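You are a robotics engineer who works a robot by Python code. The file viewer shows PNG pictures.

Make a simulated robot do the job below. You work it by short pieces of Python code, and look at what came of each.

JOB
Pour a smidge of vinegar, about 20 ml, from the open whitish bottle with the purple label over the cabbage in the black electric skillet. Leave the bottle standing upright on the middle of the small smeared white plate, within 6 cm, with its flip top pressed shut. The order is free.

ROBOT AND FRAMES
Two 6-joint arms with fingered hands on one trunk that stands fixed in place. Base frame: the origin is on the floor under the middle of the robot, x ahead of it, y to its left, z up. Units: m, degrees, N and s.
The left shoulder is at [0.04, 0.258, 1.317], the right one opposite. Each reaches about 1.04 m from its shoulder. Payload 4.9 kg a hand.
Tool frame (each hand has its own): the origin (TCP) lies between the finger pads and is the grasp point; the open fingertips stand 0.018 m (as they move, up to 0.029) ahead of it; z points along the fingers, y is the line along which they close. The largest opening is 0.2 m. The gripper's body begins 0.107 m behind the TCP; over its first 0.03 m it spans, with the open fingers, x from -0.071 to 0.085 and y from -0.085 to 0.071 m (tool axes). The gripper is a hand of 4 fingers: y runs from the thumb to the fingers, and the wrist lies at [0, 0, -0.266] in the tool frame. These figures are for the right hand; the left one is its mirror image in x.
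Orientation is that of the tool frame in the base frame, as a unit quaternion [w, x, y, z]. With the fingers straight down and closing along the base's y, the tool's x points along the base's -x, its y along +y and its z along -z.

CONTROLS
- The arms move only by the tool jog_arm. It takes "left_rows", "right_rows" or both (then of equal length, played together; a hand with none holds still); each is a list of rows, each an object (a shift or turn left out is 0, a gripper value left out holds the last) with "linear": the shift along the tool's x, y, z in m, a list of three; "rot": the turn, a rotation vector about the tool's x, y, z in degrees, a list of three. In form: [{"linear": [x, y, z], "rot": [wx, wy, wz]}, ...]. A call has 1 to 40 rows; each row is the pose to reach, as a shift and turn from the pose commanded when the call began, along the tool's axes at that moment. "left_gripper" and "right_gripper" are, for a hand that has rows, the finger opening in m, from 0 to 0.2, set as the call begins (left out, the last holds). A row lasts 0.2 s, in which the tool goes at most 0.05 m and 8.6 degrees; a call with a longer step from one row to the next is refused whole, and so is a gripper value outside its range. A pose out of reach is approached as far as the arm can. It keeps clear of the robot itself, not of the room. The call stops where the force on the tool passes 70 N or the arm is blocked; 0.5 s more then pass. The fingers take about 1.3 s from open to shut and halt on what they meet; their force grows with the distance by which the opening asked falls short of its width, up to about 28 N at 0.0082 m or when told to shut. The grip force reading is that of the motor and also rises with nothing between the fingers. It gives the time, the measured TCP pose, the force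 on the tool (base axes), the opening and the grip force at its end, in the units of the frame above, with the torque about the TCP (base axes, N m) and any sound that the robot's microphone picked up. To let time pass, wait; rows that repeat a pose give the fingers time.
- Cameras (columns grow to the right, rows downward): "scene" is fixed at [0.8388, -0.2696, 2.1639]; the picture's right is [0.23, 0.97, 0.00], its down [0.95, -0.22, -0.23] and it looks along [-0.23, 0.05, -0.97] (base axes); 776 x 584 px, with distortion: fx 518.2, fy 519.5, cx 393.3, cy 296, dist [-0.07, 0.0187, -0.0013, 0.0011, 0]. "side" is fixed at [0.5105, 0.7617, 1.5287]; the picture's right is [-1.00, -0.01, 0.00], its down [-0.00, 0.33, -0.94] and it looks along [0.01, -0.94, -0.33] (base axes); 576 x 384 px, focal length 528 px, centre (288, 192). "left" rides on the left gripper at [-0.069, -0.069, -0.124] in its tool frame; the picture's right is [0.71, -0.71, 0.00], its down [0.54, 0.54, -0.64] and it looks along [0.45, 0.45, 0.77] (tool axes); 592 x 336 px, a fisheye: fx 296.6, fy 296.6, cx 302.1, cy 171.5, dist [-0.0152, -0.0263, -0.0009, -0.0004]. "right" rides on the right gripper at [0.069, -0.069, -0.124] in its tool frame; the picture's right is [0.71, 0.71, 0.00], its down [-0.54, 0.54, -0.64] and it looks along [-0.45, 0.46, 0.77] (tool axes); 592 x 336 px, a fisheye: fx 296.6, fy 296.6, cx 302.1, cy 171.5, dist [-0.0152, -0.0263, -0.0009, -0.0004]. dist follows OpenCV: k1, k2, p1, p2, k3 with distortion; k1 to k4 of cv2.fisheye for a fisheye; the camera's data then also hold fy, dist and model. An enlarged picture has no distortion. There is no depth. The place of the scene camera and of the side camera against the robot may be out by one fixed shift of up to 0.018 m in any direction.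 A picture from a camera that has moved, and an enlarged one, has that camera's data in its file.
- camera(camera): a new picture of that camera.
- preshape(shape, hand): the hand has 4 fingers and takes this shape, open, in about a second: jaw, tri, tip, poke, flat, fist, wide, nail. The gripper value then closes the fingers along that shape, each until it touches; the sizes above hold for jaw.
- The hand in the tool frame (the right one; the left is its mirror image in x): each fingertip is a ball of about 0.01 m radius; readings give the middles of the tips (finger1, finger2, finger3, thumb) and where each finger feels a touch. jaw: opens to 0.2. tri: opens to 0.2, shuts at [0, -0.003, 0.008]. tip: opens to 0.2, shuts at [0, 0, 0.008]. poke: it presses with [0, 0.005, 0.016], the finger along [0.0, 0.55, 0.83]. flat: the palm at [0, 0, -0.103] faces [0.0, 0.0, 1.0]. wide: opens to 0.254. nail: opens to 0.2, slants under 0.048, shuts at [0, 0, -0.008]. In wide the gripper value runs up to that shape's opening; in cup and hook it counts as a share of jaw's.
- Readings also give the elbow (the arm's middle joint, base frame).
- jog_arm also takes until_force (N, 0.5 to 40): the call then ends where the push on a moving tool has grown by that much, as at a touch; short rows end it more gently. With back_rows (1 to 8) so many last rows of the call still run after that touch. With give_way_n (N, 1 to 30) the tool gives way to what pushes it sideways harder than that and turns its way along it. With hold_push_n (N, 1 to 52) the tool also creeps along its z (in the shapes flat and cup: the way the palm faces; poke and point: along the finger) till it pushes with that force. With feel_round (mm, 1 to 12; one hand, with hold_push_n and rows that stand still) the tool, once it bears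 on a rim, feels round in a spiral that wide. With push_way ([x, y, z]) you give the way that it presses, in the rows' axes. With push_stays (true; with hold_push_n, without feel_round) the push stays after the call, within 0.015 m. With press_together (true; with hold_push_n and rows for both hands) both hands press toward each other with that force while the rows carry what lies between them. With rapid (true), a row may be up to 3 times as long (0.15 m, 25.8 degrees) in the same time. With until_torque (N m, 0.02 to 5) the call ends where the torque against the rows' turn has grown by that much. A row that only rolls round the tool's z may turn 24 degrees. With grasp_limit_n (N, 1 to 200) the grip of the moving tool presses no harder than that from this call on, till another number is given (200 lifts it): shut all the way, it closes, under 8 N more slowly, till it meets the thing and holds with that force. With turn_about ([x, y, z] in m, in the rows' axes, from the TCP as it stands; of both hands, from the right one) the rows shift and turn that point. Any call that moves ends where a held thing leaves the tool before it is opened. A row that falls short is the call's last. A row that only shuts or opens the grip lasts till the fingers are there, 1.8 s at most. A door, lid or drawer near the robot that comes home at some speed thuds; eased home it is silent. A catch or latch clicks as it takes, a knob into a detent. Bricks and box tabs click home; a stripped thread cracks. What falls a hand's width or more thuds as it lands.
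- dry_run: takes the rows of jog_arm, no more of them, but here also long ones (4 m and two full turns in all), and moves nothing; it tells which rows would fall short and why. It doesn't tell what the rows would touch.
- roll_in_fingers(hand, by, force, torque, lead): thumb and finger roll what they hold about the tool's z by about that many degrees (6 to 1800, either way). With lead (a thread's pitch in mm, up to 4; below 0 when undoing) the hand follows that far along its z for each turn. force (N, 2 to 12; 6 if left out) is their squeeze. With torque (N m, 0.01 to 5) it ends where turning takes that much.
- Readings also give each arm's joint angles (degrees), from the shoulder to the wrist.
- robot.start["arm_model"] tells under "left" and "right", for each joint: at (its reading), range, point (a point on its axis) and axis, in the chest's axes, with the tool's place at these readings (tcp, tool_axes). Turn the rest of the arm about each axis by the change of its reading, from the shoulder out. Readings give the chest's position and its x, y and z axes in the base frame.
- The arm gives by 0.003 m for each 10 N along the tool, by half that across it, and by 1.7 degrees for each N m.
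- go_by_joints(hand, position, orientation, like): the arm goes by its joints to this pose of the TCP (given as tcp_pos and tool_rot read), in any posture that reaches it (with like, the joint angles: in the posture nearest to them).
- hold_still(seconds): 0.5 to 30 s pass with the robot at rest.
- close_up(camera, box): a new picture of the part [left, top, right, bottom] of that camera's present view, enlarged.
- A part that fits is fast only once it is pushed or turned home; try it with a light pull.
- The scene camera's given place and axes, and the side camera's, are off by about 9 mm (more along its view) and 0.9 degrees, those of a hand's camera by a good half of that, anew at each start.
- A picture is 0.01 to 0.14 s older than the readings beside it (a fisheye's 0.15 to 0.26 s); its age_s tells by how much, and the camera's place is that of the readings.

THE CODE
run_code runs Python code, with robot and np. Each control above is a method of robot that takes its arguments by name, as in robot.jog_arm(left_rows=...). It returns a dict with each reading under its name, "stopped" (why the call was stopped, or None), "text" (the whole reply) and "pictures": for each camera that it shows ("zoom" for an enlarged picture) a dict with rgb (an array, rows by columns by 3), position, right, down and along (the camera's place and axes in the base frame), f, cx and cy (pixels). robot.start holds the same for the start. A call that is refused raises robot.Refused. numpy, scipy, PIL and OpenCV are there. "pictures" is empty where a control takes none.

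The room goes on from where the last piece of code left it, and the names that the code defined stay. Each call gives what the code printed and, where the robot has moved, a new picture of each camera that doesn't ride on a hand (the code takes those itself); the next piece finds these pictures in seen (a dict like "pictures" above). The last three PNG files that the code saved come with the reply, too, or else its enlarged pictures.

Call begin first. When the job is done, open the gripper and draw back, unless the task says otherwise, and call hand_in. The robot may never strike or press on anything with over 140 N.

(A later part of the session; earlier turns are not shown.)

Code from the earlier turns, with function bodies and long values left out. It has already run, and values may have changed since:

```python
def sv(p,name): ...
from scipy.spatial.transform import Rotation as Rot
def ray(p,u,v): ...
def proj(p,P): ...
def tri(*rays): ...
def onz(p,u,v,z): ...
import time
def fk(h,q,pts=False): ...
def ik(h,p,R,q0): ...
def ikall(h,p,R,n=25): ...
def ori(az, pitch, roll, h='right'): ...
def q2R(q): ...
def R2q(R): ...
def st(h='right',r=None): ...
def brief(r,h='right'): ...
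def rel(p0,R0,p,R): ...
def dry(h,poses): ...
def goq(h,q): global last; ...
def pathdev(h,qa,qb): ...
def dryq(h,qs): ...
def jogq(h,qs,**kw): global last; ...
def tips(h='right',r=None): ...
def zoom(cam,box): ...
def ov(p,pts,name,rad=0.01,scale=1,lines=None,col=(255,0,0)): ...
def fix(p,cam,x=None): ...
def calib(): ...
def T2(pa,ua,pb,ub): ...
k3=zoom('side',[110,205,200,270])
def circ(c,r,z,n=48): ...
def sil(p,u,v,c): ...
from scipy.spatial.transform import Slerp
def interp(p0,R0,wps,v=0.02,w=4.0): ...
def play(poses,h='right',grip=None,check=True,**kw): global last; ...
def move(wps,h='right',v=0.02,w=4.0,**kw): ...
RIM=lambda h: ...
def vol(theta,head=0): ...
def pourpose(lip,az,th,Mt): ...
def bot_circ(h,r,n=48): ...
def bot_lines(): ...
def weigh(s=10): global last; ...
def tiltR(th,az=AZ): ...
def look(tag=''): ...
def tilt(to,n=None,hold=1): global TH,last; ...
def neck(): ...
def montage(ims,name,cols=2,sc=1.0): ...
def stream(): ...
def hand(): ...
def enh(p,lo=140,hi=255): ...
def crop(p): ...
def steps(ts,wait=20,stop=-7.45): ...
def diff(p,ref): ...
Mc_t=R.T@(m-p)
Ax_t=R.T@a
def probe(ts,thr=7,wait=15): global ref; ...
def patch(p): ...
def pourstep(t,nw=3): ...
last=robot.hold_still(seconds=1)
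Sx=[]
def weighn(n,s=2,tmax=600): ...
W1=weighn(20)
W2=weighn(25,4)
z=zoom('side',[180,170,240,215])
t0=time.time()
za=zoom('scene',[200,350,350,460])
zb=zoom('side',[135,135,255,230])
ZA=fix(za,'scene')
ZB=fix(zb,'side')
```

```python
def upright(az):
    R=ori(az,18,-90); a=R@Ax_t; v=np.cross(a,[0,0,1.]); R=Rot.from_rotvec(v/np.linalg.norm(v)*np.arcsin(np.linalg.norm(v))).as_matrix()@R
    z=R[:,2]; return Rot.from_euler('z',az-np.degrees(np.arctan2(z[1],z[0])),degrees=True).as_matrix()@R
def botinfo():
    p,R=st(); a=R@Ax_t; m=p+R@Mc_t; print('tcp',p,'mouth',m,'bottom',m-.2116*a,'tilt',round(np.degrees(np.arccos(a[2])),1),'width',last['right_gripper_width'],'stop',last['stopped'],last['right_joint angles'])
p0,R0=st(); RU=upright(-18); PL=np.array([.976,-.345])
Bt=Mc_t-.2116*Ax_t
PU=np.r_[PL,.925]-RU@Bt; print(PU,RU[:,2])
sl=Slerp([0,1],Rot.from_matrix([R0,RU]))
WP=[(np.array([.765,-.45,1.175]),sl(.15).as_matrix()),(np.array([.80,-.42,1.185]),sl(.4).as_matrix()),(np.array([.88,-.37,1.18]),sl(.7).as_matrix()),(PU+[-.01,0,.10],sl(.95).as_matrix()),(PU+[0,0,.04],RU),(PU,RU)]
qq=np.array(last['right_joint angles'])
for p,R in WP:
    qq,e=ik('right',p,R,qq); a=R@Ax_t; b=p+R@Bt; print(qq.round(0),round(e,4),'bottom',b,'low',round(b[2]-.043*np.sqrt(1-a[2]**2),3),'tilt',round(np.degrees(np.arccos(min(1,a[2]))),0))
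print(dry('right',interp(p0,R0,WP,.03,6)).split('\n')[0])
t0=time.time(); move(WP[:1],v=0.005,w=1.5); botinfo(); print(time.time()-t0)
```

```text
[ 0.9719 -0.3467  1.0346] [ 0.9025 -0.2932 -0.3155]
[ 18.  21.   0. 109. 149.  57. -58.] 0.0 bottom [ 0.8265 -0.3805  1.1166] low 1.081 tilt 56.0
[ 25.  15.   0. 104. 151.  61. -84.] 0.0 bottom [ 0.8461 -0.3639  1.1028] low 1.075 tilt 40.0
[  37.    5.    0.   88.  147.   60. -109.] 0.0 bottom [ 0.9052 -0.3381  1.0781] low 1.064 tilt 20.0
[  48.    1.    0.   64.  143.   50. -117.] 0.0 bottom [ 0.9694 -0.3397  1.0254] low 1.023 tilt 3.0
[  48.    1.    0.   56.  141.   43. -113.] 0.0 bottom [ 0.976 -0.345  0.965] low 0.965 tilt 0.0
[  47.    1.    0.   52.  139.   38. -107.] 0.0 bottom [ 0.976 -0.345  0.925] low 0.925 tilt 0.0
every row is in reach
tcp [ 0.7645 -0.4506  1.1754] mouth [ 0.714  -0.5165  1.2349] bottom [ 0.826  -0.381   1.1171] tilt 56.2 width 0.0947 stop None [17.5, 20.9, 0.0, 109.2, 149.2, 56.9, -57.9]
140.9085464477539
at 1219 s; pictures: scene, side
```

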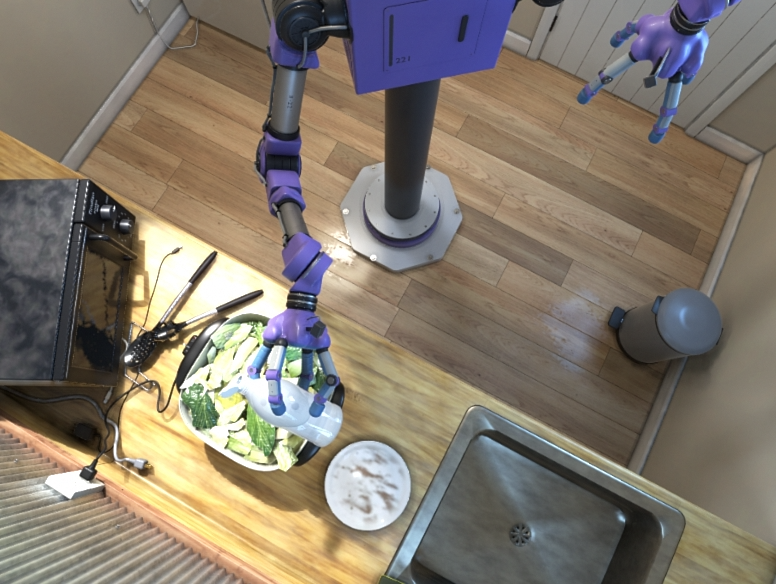

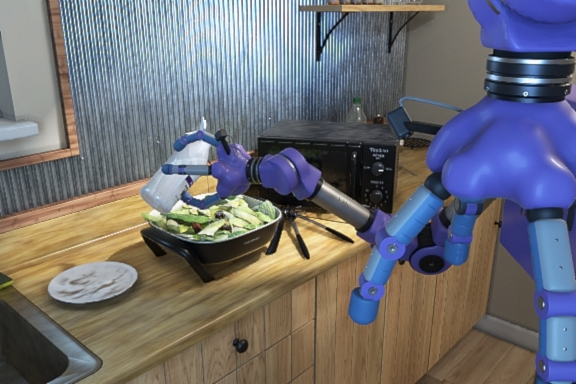

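```python
for w_ in WP[1:4]:
    t0=time.time(); move([w_],v=0.01,w=2.0); botinfo(); print(round(time.time()-t0),last['right_fingertips'])
    if last['stopped'] or last['right_gripper_width']<0.09: break
za=zoom('scene',[300,410,460,540]); zb=zoom('side',[20,160,230,310])
ZA=fix(za,'scene');ZB=fix(zb,'side')
ov(ZA,[],'a.png',scale=1,lines=bot_lines()+[circ(PL,.099,.93)]); ov(ZB,[],'b.png',scale=1.5,lines=bot_lines()+[circ(PL,.099,.93)])
```

```text
tcp [ 0.7997 -0.4212  1.1849] mouth [ 0.7639 -0.4733  1.2651] bottom [ 0.8462 -0.3647  1.1032] tilt 40.1 width 0.0943 stop None [24.6, 14.9, 0.0, 104.4, 151.1, 60.9, -83.7]
5 [[0.0499, -0.0132, 0.0069], [-0.0075, 0.0538, 0.0084], [-0.0601, 0.0101, 0.008], [0.0005, -0.0582, 0.007]]
tcp [ 0.8794 -0.369   1.1791] mouth [ 0.864  -0.396   1.2764] bottom [ 0.9046 -0.3376  1.0771] tilt 19.6 width 0.094 stop None [36.8, 4.6, 0.0, 88.3, 146.7, 59.9, -108.8]
6 [[0.0503, -0.014, 0.0074], [-0.0076, 0.0534, 0.0076], [-0.0585, 0.0087, 0.0077], [0.0001, -0.0595, 0.0072]]
tcp [ 0.962  -0.346   1.1374] mouth [ 0.9633 -0.3495  1.2395] bottom [ 0.9693 -0.3388  1.0282] tilt 3.3 width 0.0933 stop None [48.4, 1.0, 0.0, 64.3, 143.1, 51.1, -117.5]
5 [[0.0491, -0.0142, 0.0066], [-0.0077, 0.0518, 0.0079], [-0.0585, 0.0091, 0.0086], [0.0001, -0.0595, 0.0072]]
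at 1226 s; pictures: scene, side, a.png, b.png
```

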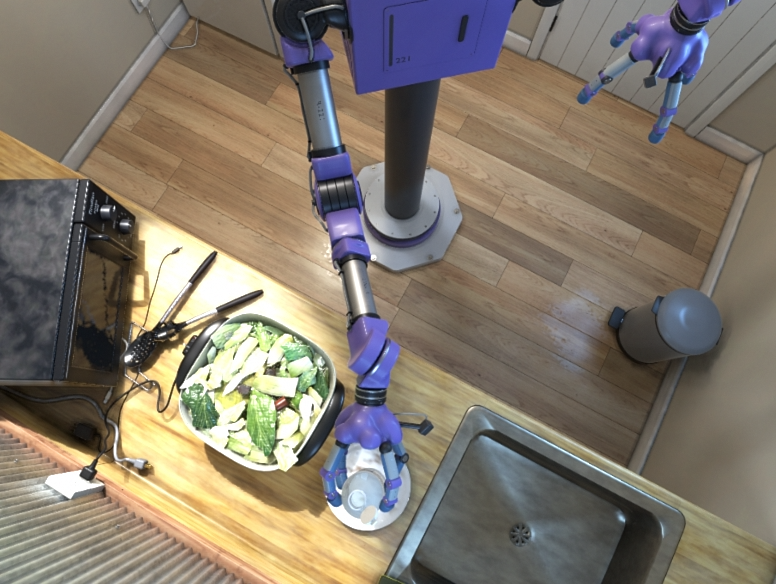

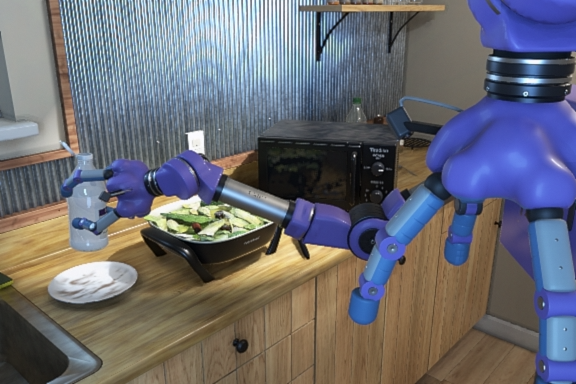

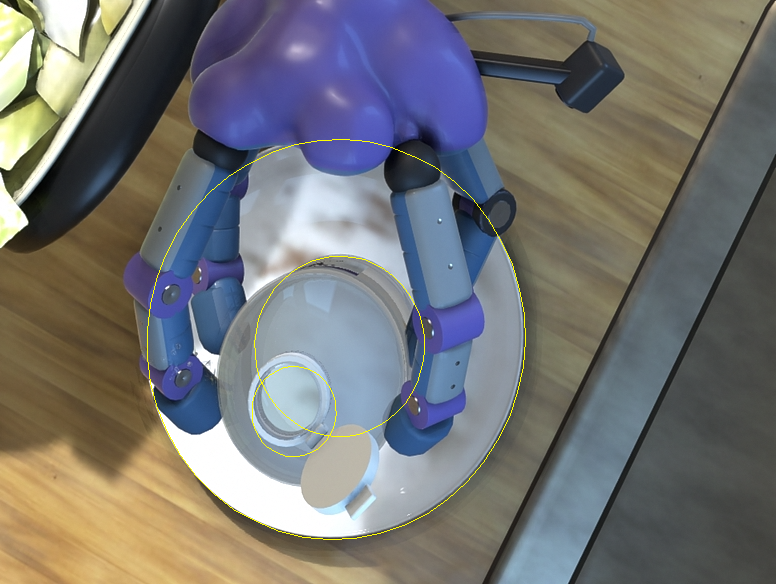

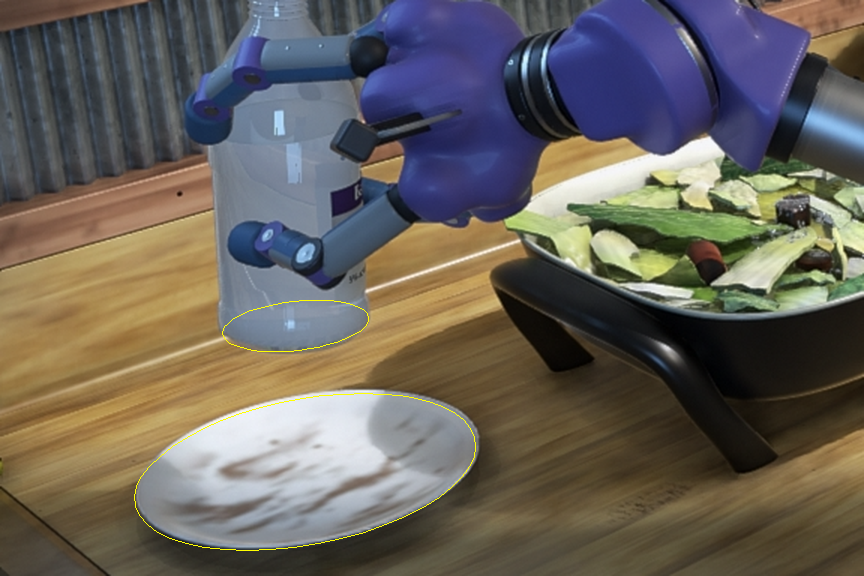

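```python
p,R=st(); m_old=p+R@Mc_t; b=p+R@Bt+[0.0005,0,0]; m=onz(ZA,292,399,m_old[2]); print(m-m_old)
a=(m-b)/np.linalg.norm(m-b); Ax_t=R.T@a; Mc_t=R.T@(b+.2116*a-p); Bt=Mc_t-.2116*Ax_t
PL=np.array([.975,-.345]); RU=upright(-17); PU=np.r_[PL,.925]-RU@Bt; print(PU,RU[:,2])
move([(PU+[0,0,.06],RU),(PU+[0,0,.018],RU)],v=0.008,w=1.0); botinfo()
za=zoom('scene',[290,410,450,540]); zb=zoom('side',[20,175,230,315])
ZA=fix(za,'scene');ZB=fix(zb,'side')
ov(ZA,[],'a.png',scale=1,lines=bot_lines()+[circ(PL,.099,.93)]); ov(ZB,[],'b.png',scale=1.5,lines=bot_lines()+[circ(PL,.099,.93)])
```

```text
[-0.0047  0.0002  0.    ]
[ 0.9731 -0.3468  1.0347] [ 0.9001 -0.2752 -0.3379]
tcp [ 0.9723 -0.3489  1.0494] mouth [ 0.9736 -0.3474  1.1513] bottom [ 0.9749 -0.3468  0.9398] tilt 0.4 width 0.0932 stop None [47.5, 1.5, 0.0, 54.4, 143.2, 41.1, -113.2]
at 1229 s; pictures: scene, side, a.png, b.png
```

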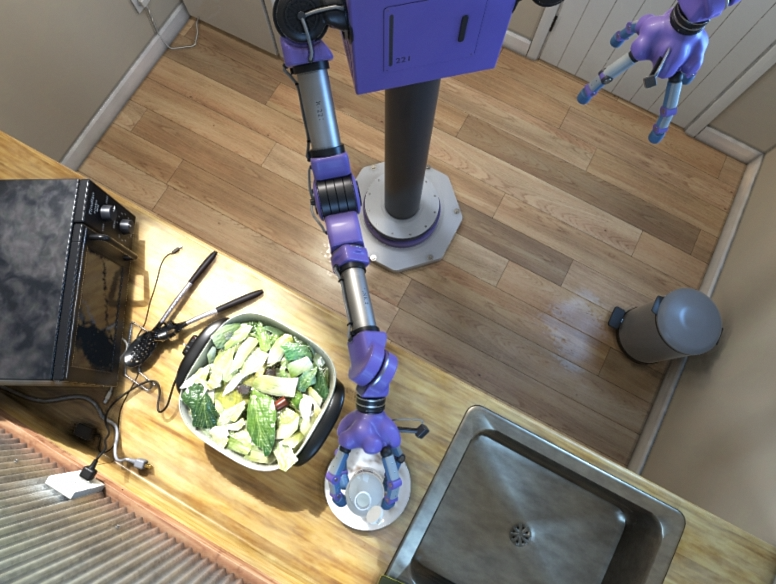

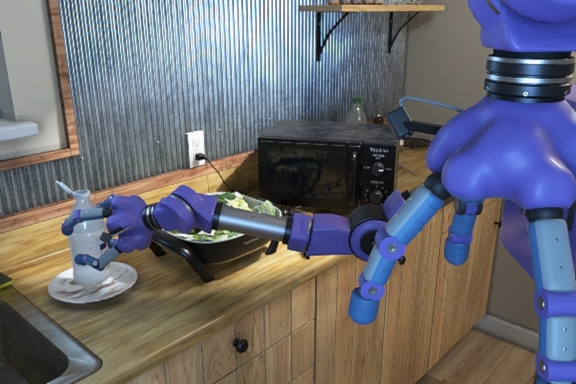

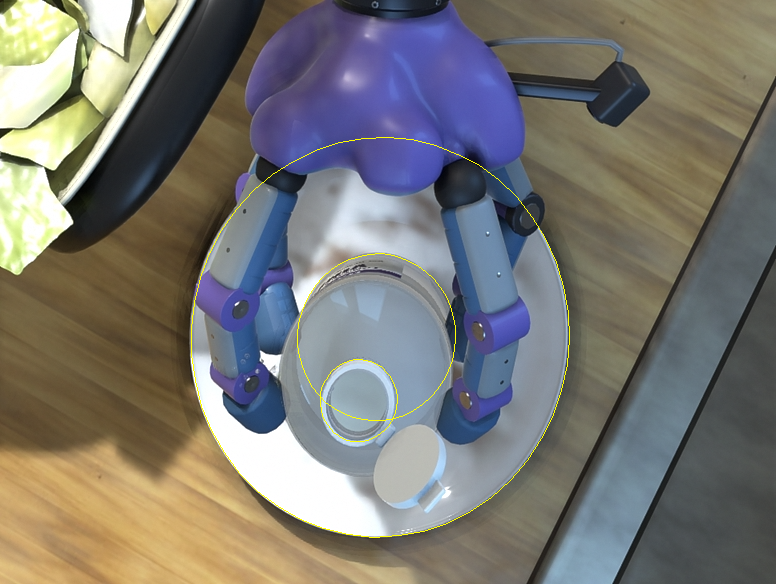

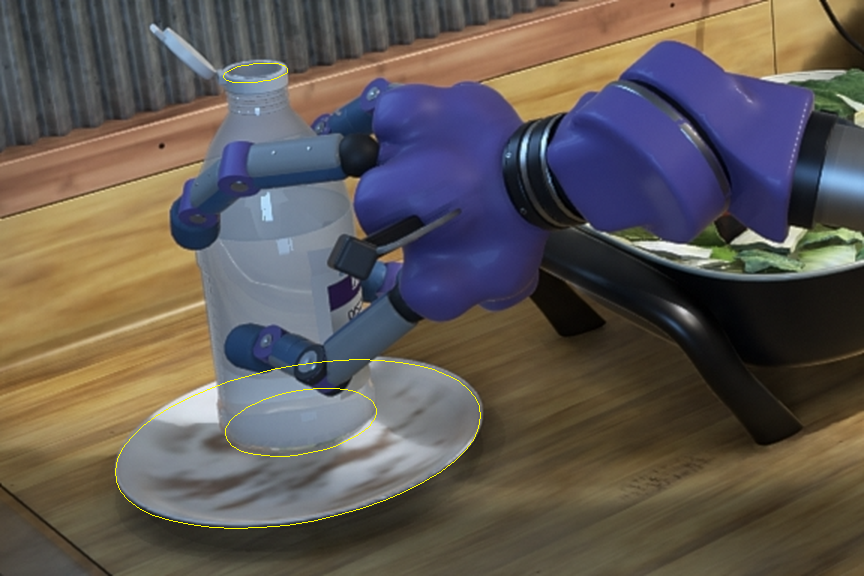

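```python
p,R=st(); move([(p+[-0.0005,0.0015,-.028],R)],v=0.0015,until_force=5); botinfo(); brief(last)
print(weigh(1))
za=zoom('scene',[290,410,450,540]); zb=zoom('side',[20,175,230,315])
ZA=fix(za,'scene');ZB=fix(zb,'side')
ov(ZA,[],'a.png',scale=1,lines=bot_lines()+[circ(PL,.099,.93)]); ov(ZB,[],'b.png',scale=1.5,lines=bot_lines()+[circ(PL,.099,.93)])
```

```text
tcp [ 0.9732 -0.3472  1.0295] mouth [ 0.9749 -0.3457  1.1314] bottom [ 0.9753 -0.3451  0.9198] tilt 0.2 width 0.0929 stop stopped in row 18 (right hand): the force on the tool changed by as much as was asked; the commanded pose now lies on the row's line, as far along as the tool got [47.0, 1.3, 0.0, 52.4, 142.0, 38.6, -110.4]
t 1233.1 stopped stopped in row 18 (right hand): the force on the tool changed by as much as was asked; the commanded pose now lies on the row's line, as far along as the tool got
   right_tcp_pos [0.9732, -0.3472, 1.0295]
   right_tool_rot [0.28, 0.8, 0.168, 0.503]
   right_wrist_force [1.4, -0.3, -3.7]
   right_wrist_torque [0.02, 0.08, 0.02]
   right_gripper_width 0.0929
   right_gripper_force 22.2
   right_fingertips [[0.0492, -0.0143, 0.0072], [-0.0053, 0.051, 0.0079], [-0.0566, 0.0088, 0.0077], [0.0001, -0.0595, 0.0072]]
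   right_touch [[0.0439, -0.0115, 0.0062], [-0.0027, 0.0461, 0.0065], [-0.0518, 0.0043, 0.0088], [-0.0046, -0.0523, 0.0077]]
   right_joint angles [47.0, 1.3, 0.0, 52.4, 142.0, 38.6, -110.4]
   right_elbow [0.3346, -0.2676, 1.086]
   right joints allow a turn about the tool's z of [280.0, -60.0]
  > right joints allow a turn about the tool's z of: [280.0, -60.0]
  > stopped in row 18 (right hand): the force on the tool changed by as much as was asked; the commanded pose now lies on the row's line, as far along as the tool got
[0.54, -0.33, -4.87]
at 1234 s; pictures: scene, side, a.png, b.png
```

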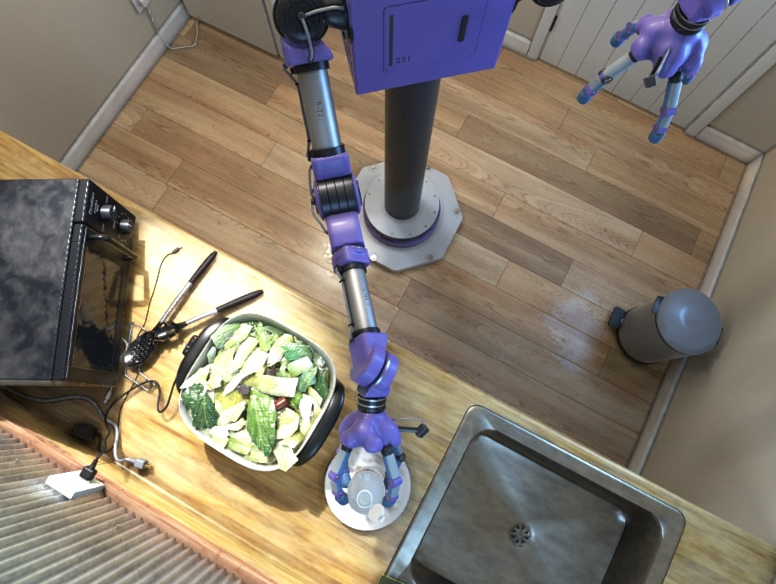

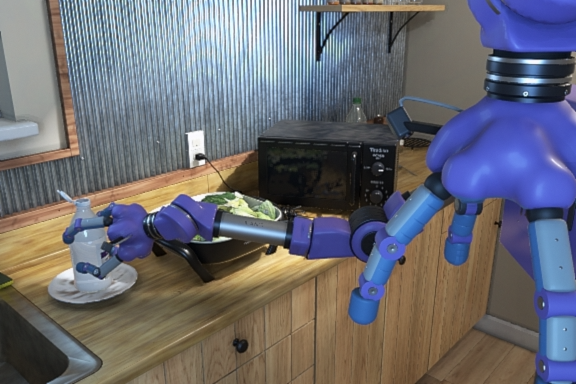

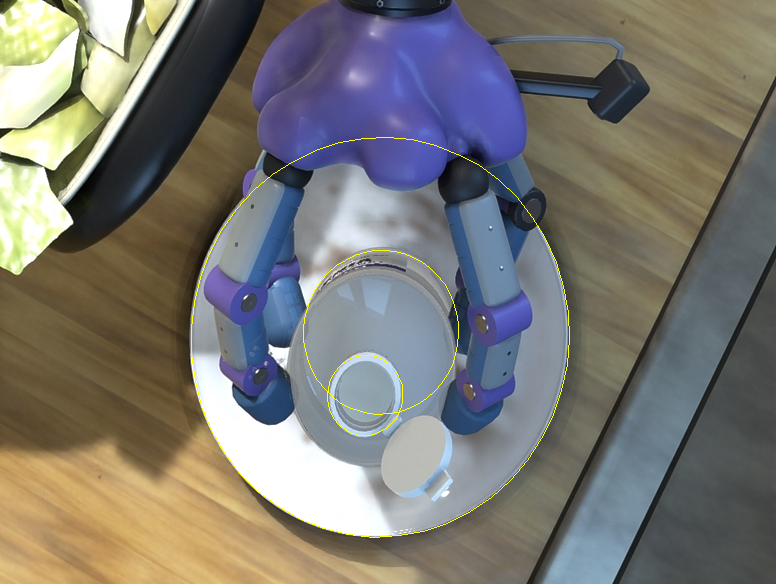

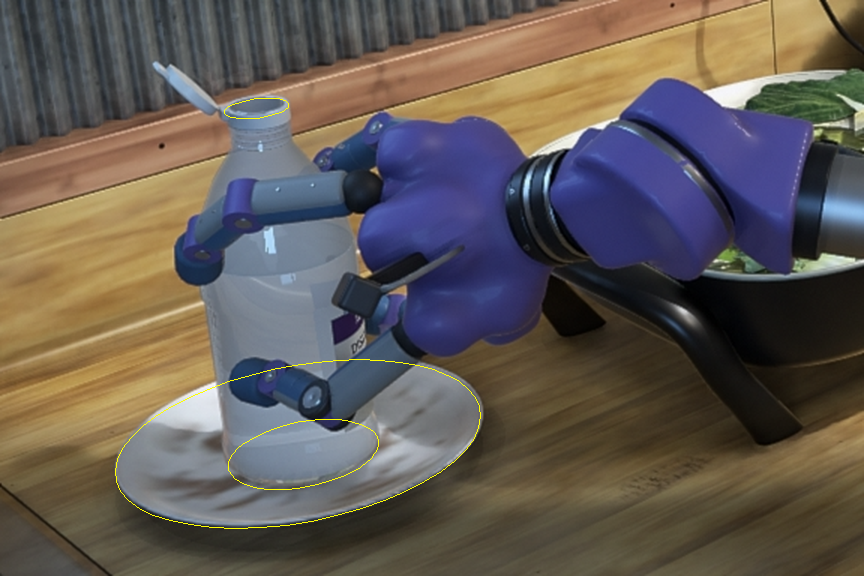

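```python
p,R=st(); move([(p+[0,0,-.0015],R)],v=0.0005); print(weigh(1))
last=robot.jog_arm(right_rows=[{}]*4,right_gripper=0.0,grasp_limit_n=8); print(last['right_mean force'],last['right_gripper_width'])
last=robot.jog_arm(right_rows=[{}]*4,right_gripper=0.12); print(last['right_mean force'],last['right_gripper_width'],last['stopped'])
last=robot.jog_arm(right_rows=[{}]*4,right_gripper=0.152); brief(last)
za=zoom('scene',[290,410,450,540]); zb=zoom('side',[20,175,230,315])
ZA=fix(za,'scene');ZB=fix(zb,'side')
ov(ZA,tips(),'a.png',scale=1,lines=bot_lines()+[circ(PL,.099,.93)]); ov(ZB,[],'b.png',scale=1.5,lines=bot_lines()+[circ(PL,.099,.93)])
```

```text
[0.43, -0.32, -1.83]
[0.39, -0.38, -0.33] 0.0931
[0.12, -0.05, -0.57] 0.1208 None
t 1245.2 stopped None
   right_tcp_pos [0.973, -0.3473, 1.0295]
   right_tool_rot [0.281, 0.801, 0.171, 0.501]
   right_wrist_force [-0.7, -0.4, -0.7]
   right_mean force [0.15, -0.06, -0.01]
   right_wrist_torque [-0.03, 0.01, 0.03]
   right_gripper_width 0.1464
   right_gripper_force 0.2
   right_fingertips [[0.0855, -0.0004, 0.0077], [0.0003, 0.0849, 0.0079], [-0.0848, -0.0001, 0.0078], [-0.0003, -0.0854, 0.0086]]
   right_joint angles [47.1, 1.3, 0.0, 52.3, 142.1, 38.8, -110.9]
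   right_elbow [0.3367, -0.2715, 1.0864]
   right joints allow a turn about the tool's z of [280.0, -60.0]
  > right joints allow a turn about the tool's z of: [280.0, -60.0]
at 1245 s; pictures: scene, side, a.png, b.png
```

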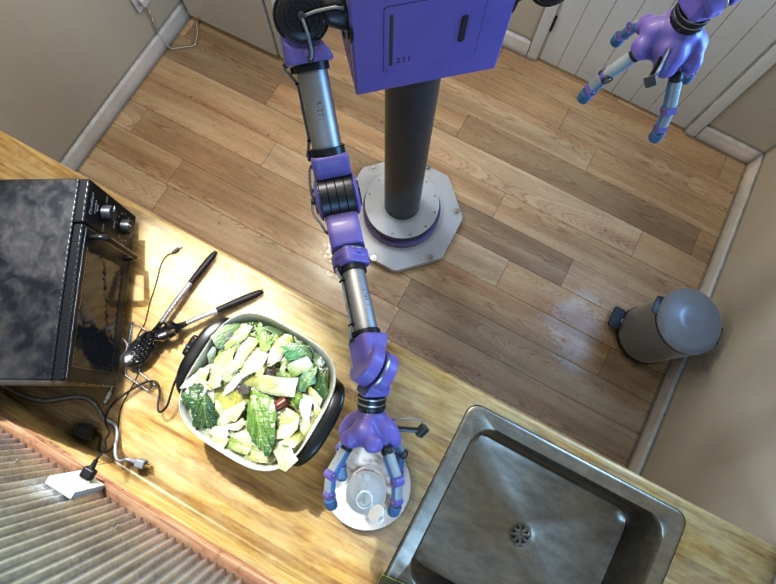

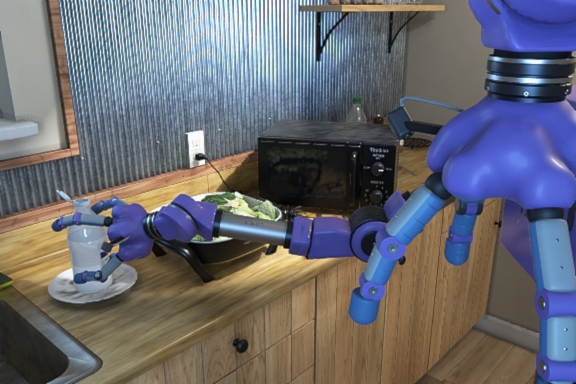

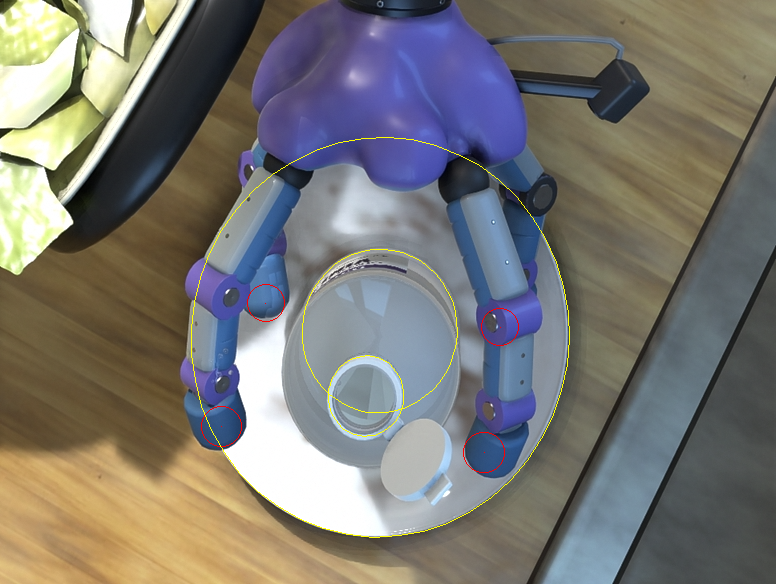

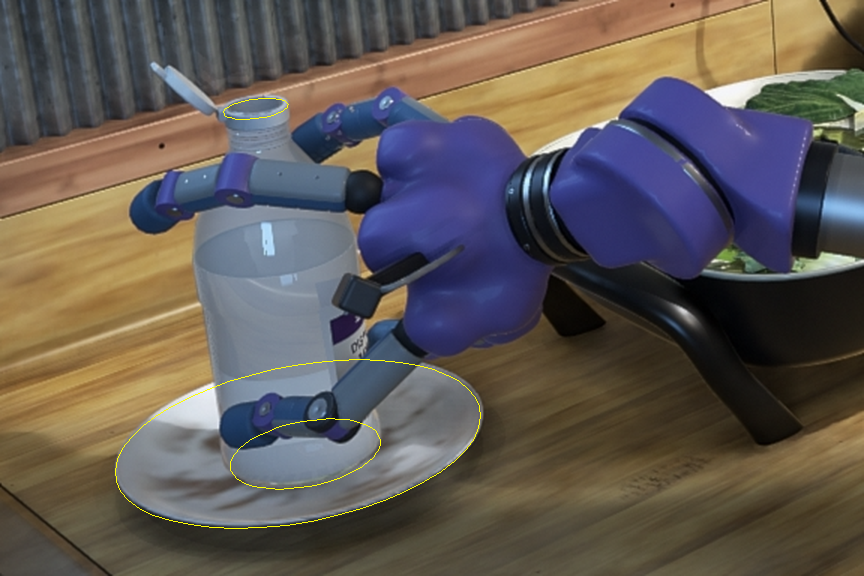

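```python
p,R=st(); f=np.array([np.cos(np.radians(-17)),np.sin(np.radians(-17)),0])
move([(p-.02*f+[0,0,.025],R),(p-.045*f+[0,0,.07],R)],v=0.005,until_force=4); print(last['stopped'],last['right_tcp_pos'])
if not last['stopped']:
    move([(p-.11*f+[0,0,.17],R)],v=0.012); print(last['stopped'],last['right_tcp_pos'],last['right_joint angles'])
za=zoom('scene',[305,455,425,545]); zb=zoom('side',[30,180,126,244]); zc=zoom('side',[10,185,190,305])
ZA=fix(za,'scene');ZB=fix(zb,'side');ZC=fix(zc,'side')
ov(ZA,[],'a.png',scale=1); ov(ZB,[],'b.png',scale=2); ov(ZC,[],'c.png',scale=2)
```

```text
None [0.9297, -0.3338, 1.0975]
None [0.8658, -0.3148, 1.2001] [40.3, -2.5, 0.0, 90.8, 138.6, 74.2, -137.5]
at 1252 s; pictures: scene, side, a.png, b.png, c.png
```

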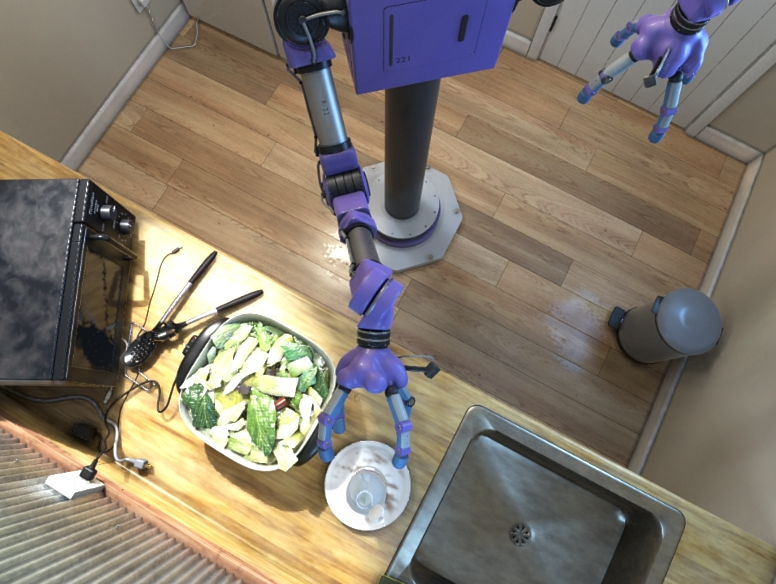

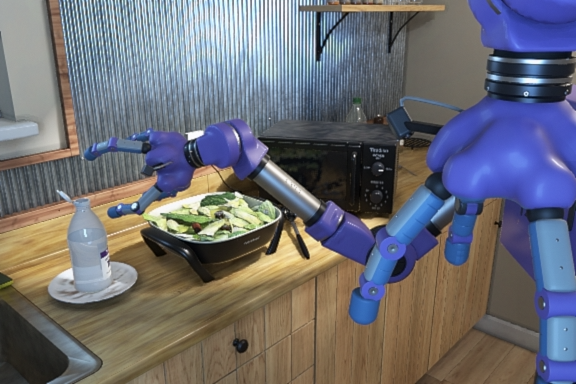

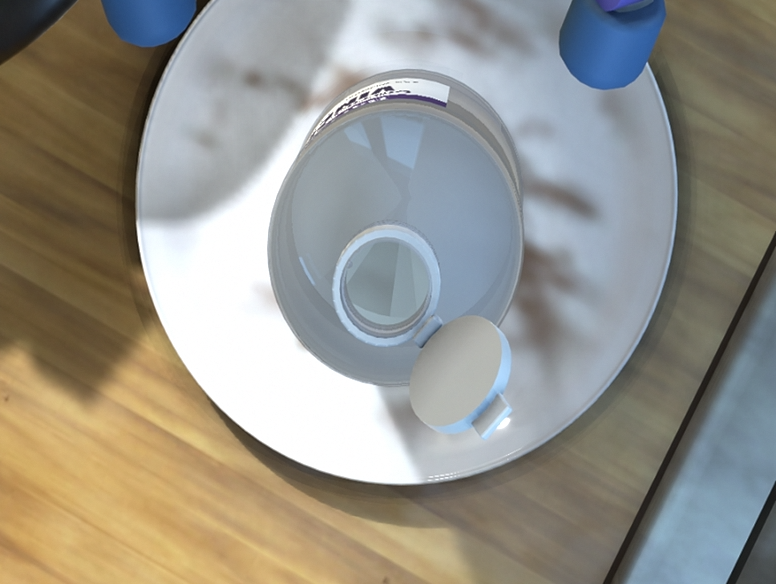

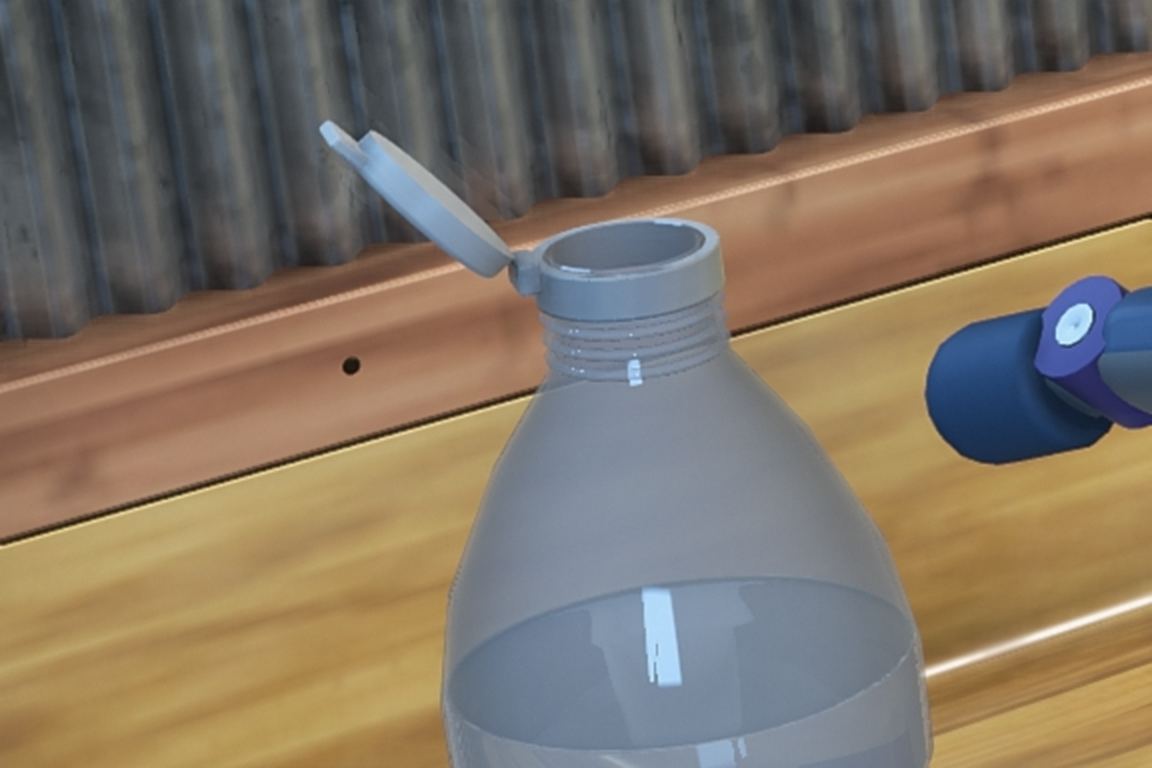

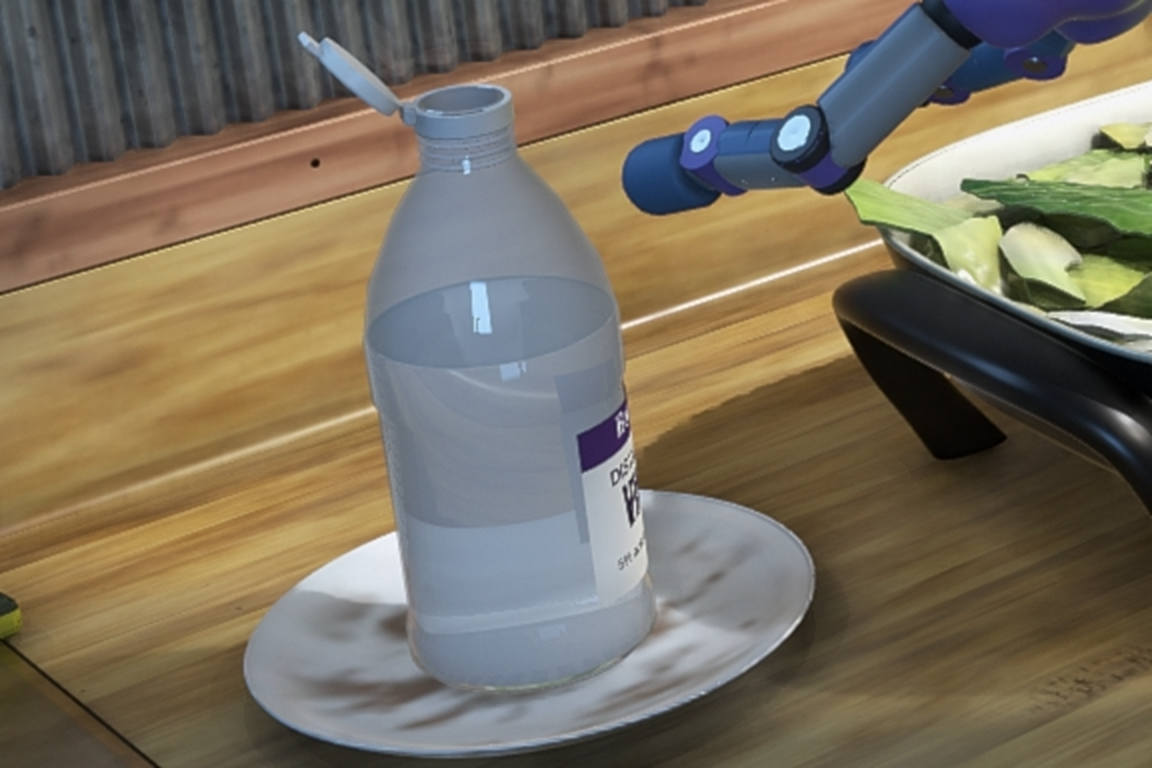

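```python
M1,e=tri(ray(ZA,386,285),ray(ZB,629/2,249/2)); print('mouth',M1,e)
HG,e=tri(ray(ZA,429,332),ray(ZB,521/2,262/2)); print('hinge',HG,e,np.degrees(np.arctan2(*(HG-M1)[[1,0]])),np.linalg.norm((HG-M1)[:2]))
TB,e=tri(ray(ZA,497,424),ray(ZB,326/2,127/2)); print('tab',TB,e,np.degrees(np.arctan2(*(TB-M1)[[1,0]])),np.linalg.norm((TB-M1)[:2]))
K3=fix(k3,'side'); M0=np.array([0.8055,-0.2394,1.1256])
d0=sil(K3,233,97,M0[:2])[1]-sil(K3,255,310.5,M0[:2])[1]; d1=sil(ZB,629/2,249/2,M1[:2])[1]-sil(ZB,682.5/2,663.5/2,M1[:2])[1]
print(d0,d1,'ml',(d1-d0)*np.pi*.0418**2*1e6)
z0=sil(K3,233,97,M0[:2])[1]; z1_=sil(ZB,629/2,249/2,M1[:2])[1]
ov(K3,[],'a.png',scale=2,lines=[circ(M0,.0165,z0),circ(M0,.0415,z0-d0)]); ov(ZB,[],'b.png',scale=2,lines=[circ(M1,.0165,z1_),circ(M1,.042,z1_-d1)])
```

```text
mouth [ 0.9752 -0.3461  1.1325] [0.0003, 0.0003]
hinge [ 0.9913 -0.3363  1.1335] [0.0002, 0.0002] 31.354022626544456 0.018880247151239885
tab [ 1.016  -0.3206  1.1654] [0.0001, 0.0001] 32.066031351771414 0.04809426435536707
0.08209999999999984 0.08430000000000004 ml 12.076055965729212
at 1252 s; pictures: a.png, b.png
```

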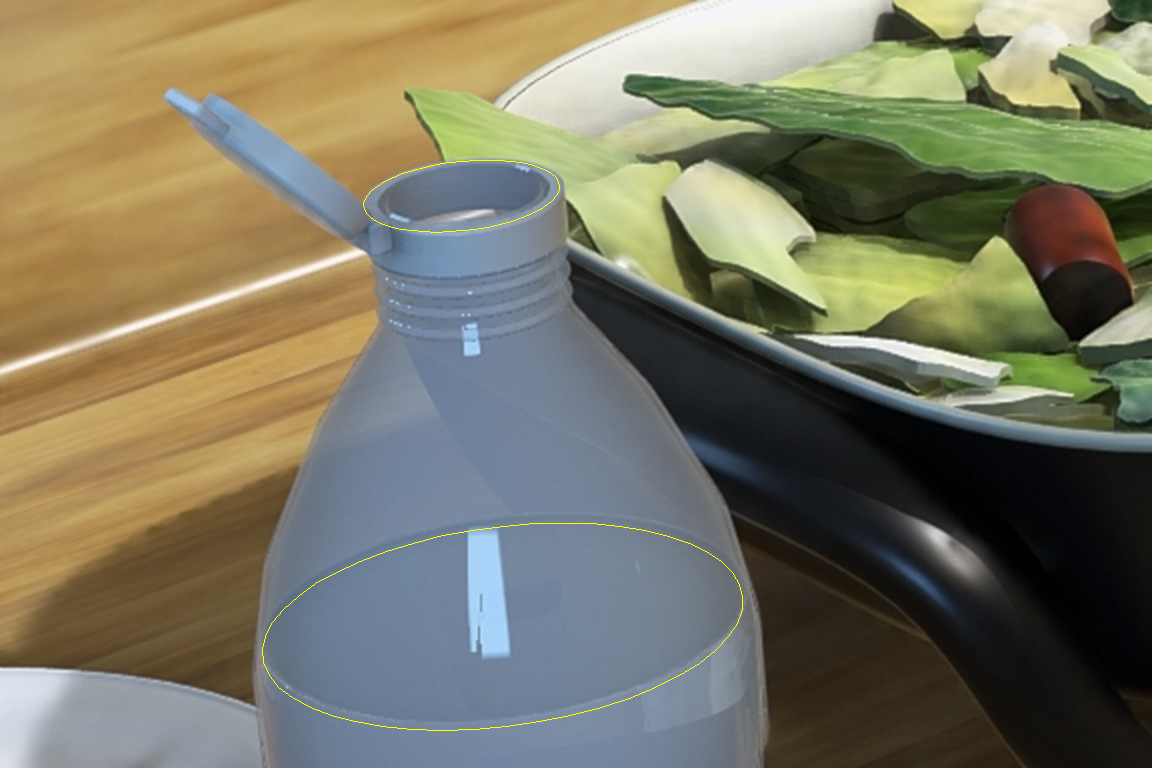

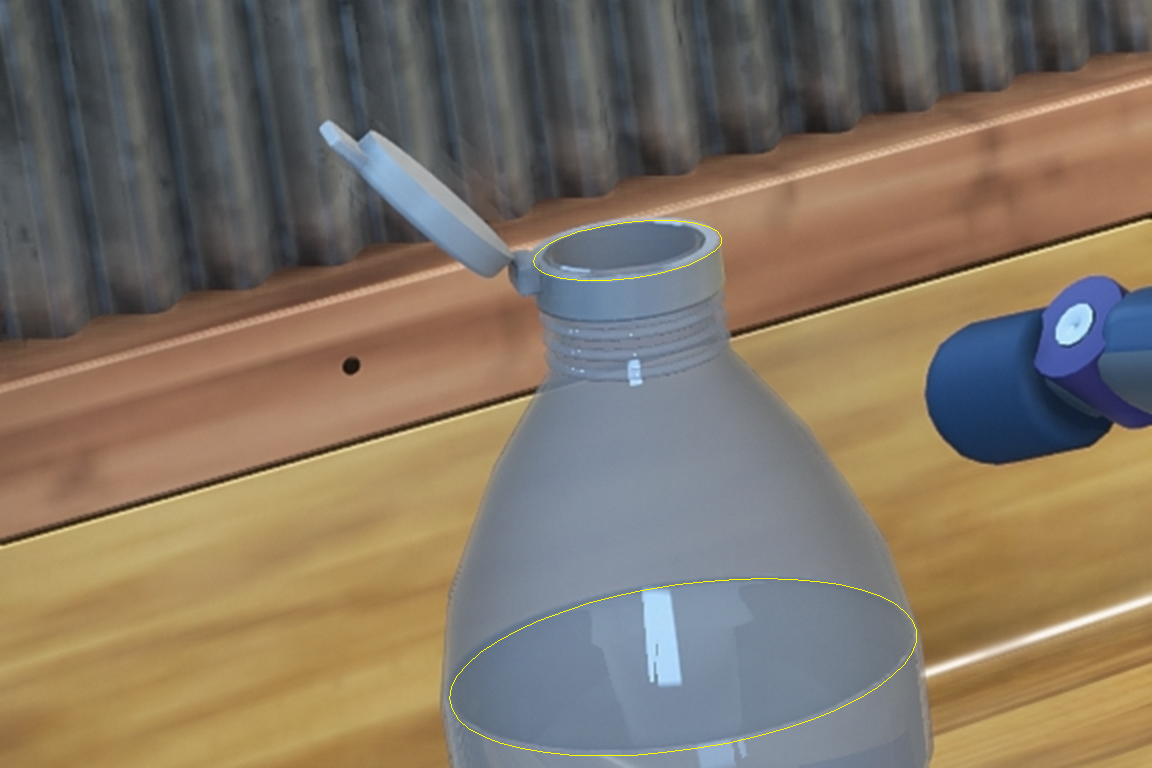

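```python
U=np.array([np.cos(np.radians(32)),np.sin(np.radians(32)),0]); V=np.array([-U[1],U[0],0]); Z=np.array([0,0,1.])
H=np.r_[M1[:2],1.1330]+.019*U
RC=ori(-21,9,-45); TIP=np.array([-.11,0,.008]); print(RC@TIP)
def tp(r,t,z): return np.r_[M1[:2],z]+r*U+t*V
def tcp_for(P,R=None): R=RC if R is None else R; return P-R@TIP
def lidpts(al):
    a=np.radians(al); e=-np.cos(a)*U+np.sin(a)*Z; n=np.sin(a)*U+np.cos(a)*Z; P=[]
    for rr_ in (0,.006,.012,.0165):
        for b in np.linspace(0,2*np.pi,24,endpoint=False):
            for th in (0.0005,.005): P.append(H+(.019+rr_*np.cos(b))*e+rr_*np.sin(b)*V+th*n)
    for t in(-.006,0,.006): P.append(H+.0435*e+t*V+.005*n)
    return np.array(P)
def fdist(P,tip,R=None):
    R=RC if R is None else R; o=tcp_for(tip,R); J=[o+R@np.array(x) for x in (TIP,[-.106,0,-.018],[-.092,0,-.057],[-.05,0,-.107])]; best=(9,None)
    for k,(a,b) in enumerate(zip(J,J[1:])):
        t=np.clip((P-a)@(b-a)/((b-a)@(b-a)),0,1); d=np.linalg.norm(P-a-t[:,None]*(b-a),axis=1)-.0115; i=d.argmin()
        if d[i]<best[0]: best=(round(d[i],4),k,round(t[i],2))
    return best
PATH=[(.072,.008,1.146),(.06,.008,1.146),(.05,.007,1.149),(.042,.006,1.153),(.034,.005,1.158),(.025,.003,1.161),(.015,.001,1.161),(.006,0,1.159),(-.002,0,1.156),(-.005,0,1.153)]
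al=132; qq=np.array(last['right_joint angles'])
for r_,t,z in PATH:
    P=tp(r_,t,z)
    while fdist(lidpts(al),P)[0]<0 and al>-10: al-=1
    qq,e=ik('right',tcp_for(P),RC,qq); print((r_,t,z),'lid',al,fdist(lidpts(al),P),qq.round(0),round(e,4))
print('finger side of V',RC[:,2]@V)
```

```text
[-0.0087  0.0033 -0.1099]
(0.072, 0.008, 1.146) lid 132 (np.float64(0.0093), 0, np.float64(0.81)) [ 71.  -4.   0.  33. 122.  39. -54.] 0.0
(0.06, 0.008, 1.146) lid 131 (np.float64(0.0002), 0, np.float64(0.65)) [ 68.  -3.   0.  40. 125.  41. -59.] 0.0
(0.05, 0.007, 1.149) lid 102 (np.float64(0.0001), 0, np.float64(0.79)) [ 66.  -3.   0.  44. 127.  43. -63.] 0.0
(0.042, 0.006, 1.153) lid 81 (np.float64(0.0002), 0, np.float64(0.8)) [ 65.  -3.   0.  47. 129.  44. -66.] 0.0
(0.034, 0.005, 1.158) lid 68 (np.float64(0.0), 0, np.float64(0.71)) [ 63.  -2.   0.  50. 130.  46. -68.] 0.0
(0.025, 0.003, 1.161) lid 54 (np.float64(0.0002), 0, np.float64(0.68)) [ 62.  -2.   0.  53. 132.  47. -71.] 0.0
(0.015, 0.001, 1.161) lid 40 (np.float64(0.0003), 0, np.float64(0.61)) [ 61.  -1.   0.  56. 133.  48. -73.] 0.0
(0.006, 0, 1.159) lid 28 (np.float64(0.0004), 0, np.float64(0.07)) [ 59.  -1.   0.  59. 134.  49. -74.] 0.0
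(-0.002, 0, 1.156) lid 15 (np.float64(0.0003), 0, np.float64(0.0)) [ 58.  -0.   0.  61. 135.  50. -75.] 0.0
(-0.005, 0, 1.153) lid 8 (np.float64(0.0001), 0, np.float64(0.0)) [ 57.   0.   0.  62. 136.  50. -76.] 0.0
finger side of V -0.7888029816589621
at 1252 s; pictures: none, as the robot has not moved
```

```python
p,R=st()
move([(p+[0,.02,.07],R)],v=0.012,grip=0.2,grasp_limit_n=200); print(last['stopped'],last['right_gripper_width'])
move([(tcp_for(tp(.03,.08,1.19)),RC)],v=0.012,w=3); print(last['stopped'],last['right_joint angles'])
move([(tcp_for(tp(.072,.045,1.155)),RC),(tcp_for(tp(.072,.014,1.146)),RC)],v=0.005,until_force=2.5); brief(last)
def loc(P): d=P-np.r_[M1[:2],0]; return np.array([d@U,d@V,P[2]])
def lidlook(tag=''):
    global ZA,ZB
    za=zoom('scene',[315,465,435,555]); zb=zoom('side',[20,165,140,245]); ZA=fix(za,'scene');ZB=fix(zb,'side')
    T=tips()[2:3]; print('tip',loc(T[0]))
    ov(ZA,T,'a.png',scale=1,lines=[circ(M1,.0165,M1[2])]); ov(ZB,T,'b.png',scale=1.5,lines=[circ(M1,.0165,M1[2])])
lidlook()
```

```text
None 0.1988
None [58.4, -8.7, 0.0, 64.8, 125.3, 56.7, -76.7]
t 1261.9 stopped None
   right_tcp_pos [1.0394, -0.2984, 1.2561]
   right_tool_rot [0.12, 0.747, -0.14, 0.639]
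   right_wrist_force [-0.9, -0.2, 0.1]
   right_wrist_torque [-0.01, -0.01, 0.01]
   right_gripper_width 0.1988
   right_gripper_force 0.0
   right_fingertips [[0.1104, -0.0001, 0.0081], [-0.0002, 0.1101, 0.0079], [-0.1102, -0.0009, 0.0077], [-0.0001, -0.1085, 0.0082]]
   right_joint angles [70.9, -4.4, 0.0, 33.9, 120.2, 39.8, -53.5]
   right_elbow [0.4034, -0.2288, 1.2247]
   right joints allow a turn about the tool's z of [220.0, -110.0]
  > right joints allow a turn about the tool's z of: [220.0, -110.0]
tip [0.0748 0.0146 1.146 ]
at 1262 s; pictures: scene, side, a.png, b.png
```

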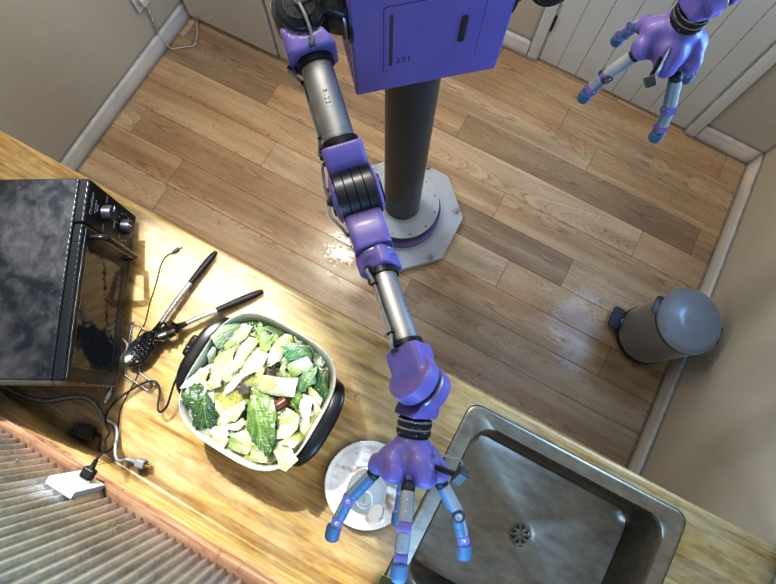

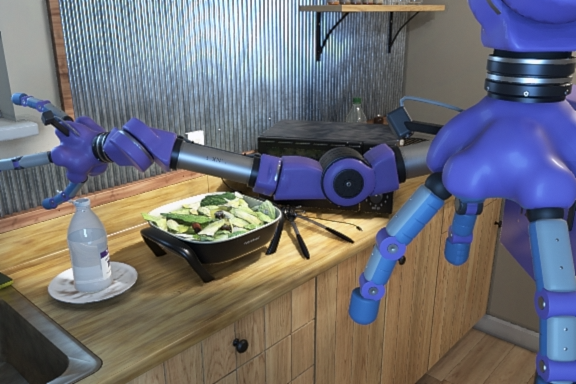

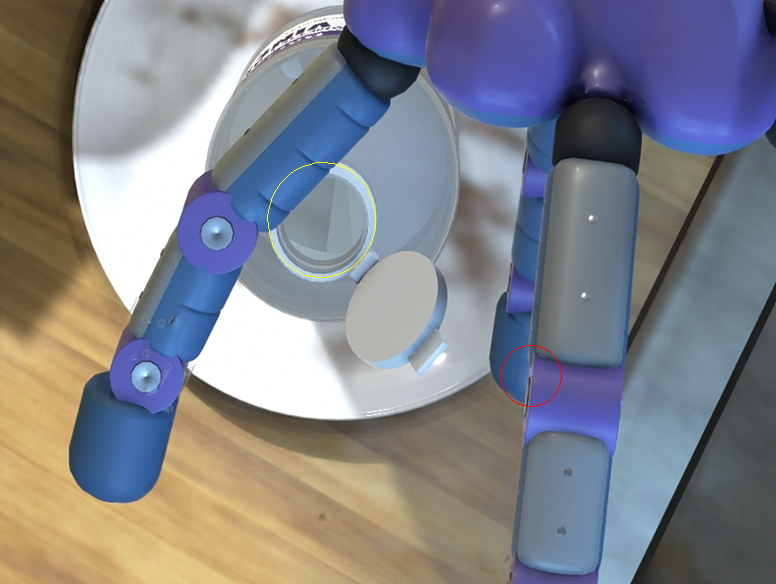

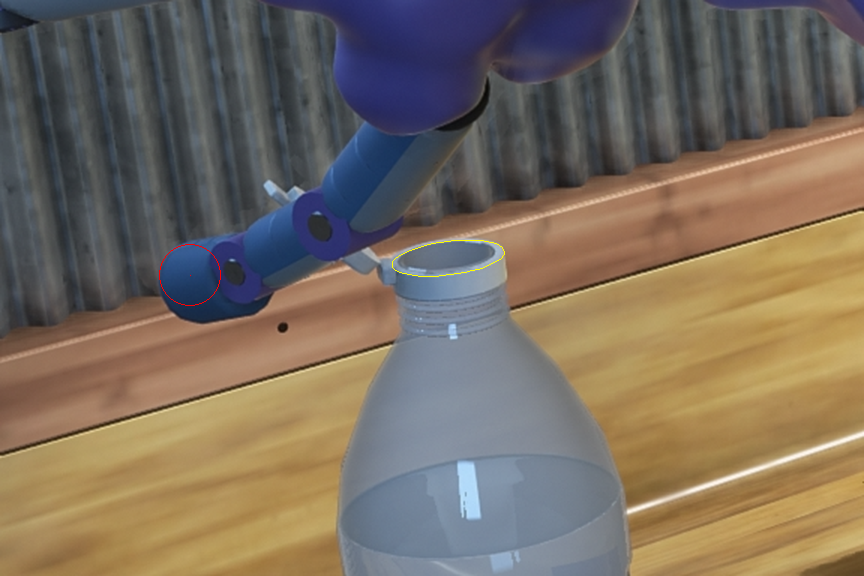

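```python
def sweep(pts,v=0.002,uf=3,R=None):
    R=RC if R is None else R
    move([(tcp_for(tp(*x),R),R) for x in pts],v=v,w=1.5,until_force=uf); print(last['stopped'],last['right_wrist_force'],last.get('right_touch'),[l for l in last['text'].split('\n') if not l.startswith(('left_','right_','chest','t:','right joints'))])
sweep([(.06,.012,1.147),(.05,.010,1.151),(.042,.008,1.156)]); print(weigh(1)); lidlook()
```

```text
None [0.5, 0.1, 0.8] None []
[-0.22, 0.23, 0.19]
tip [0.0419 0.0081 1.1551]
at 1267 s; pictures: scene, side, a.png, b.png
```

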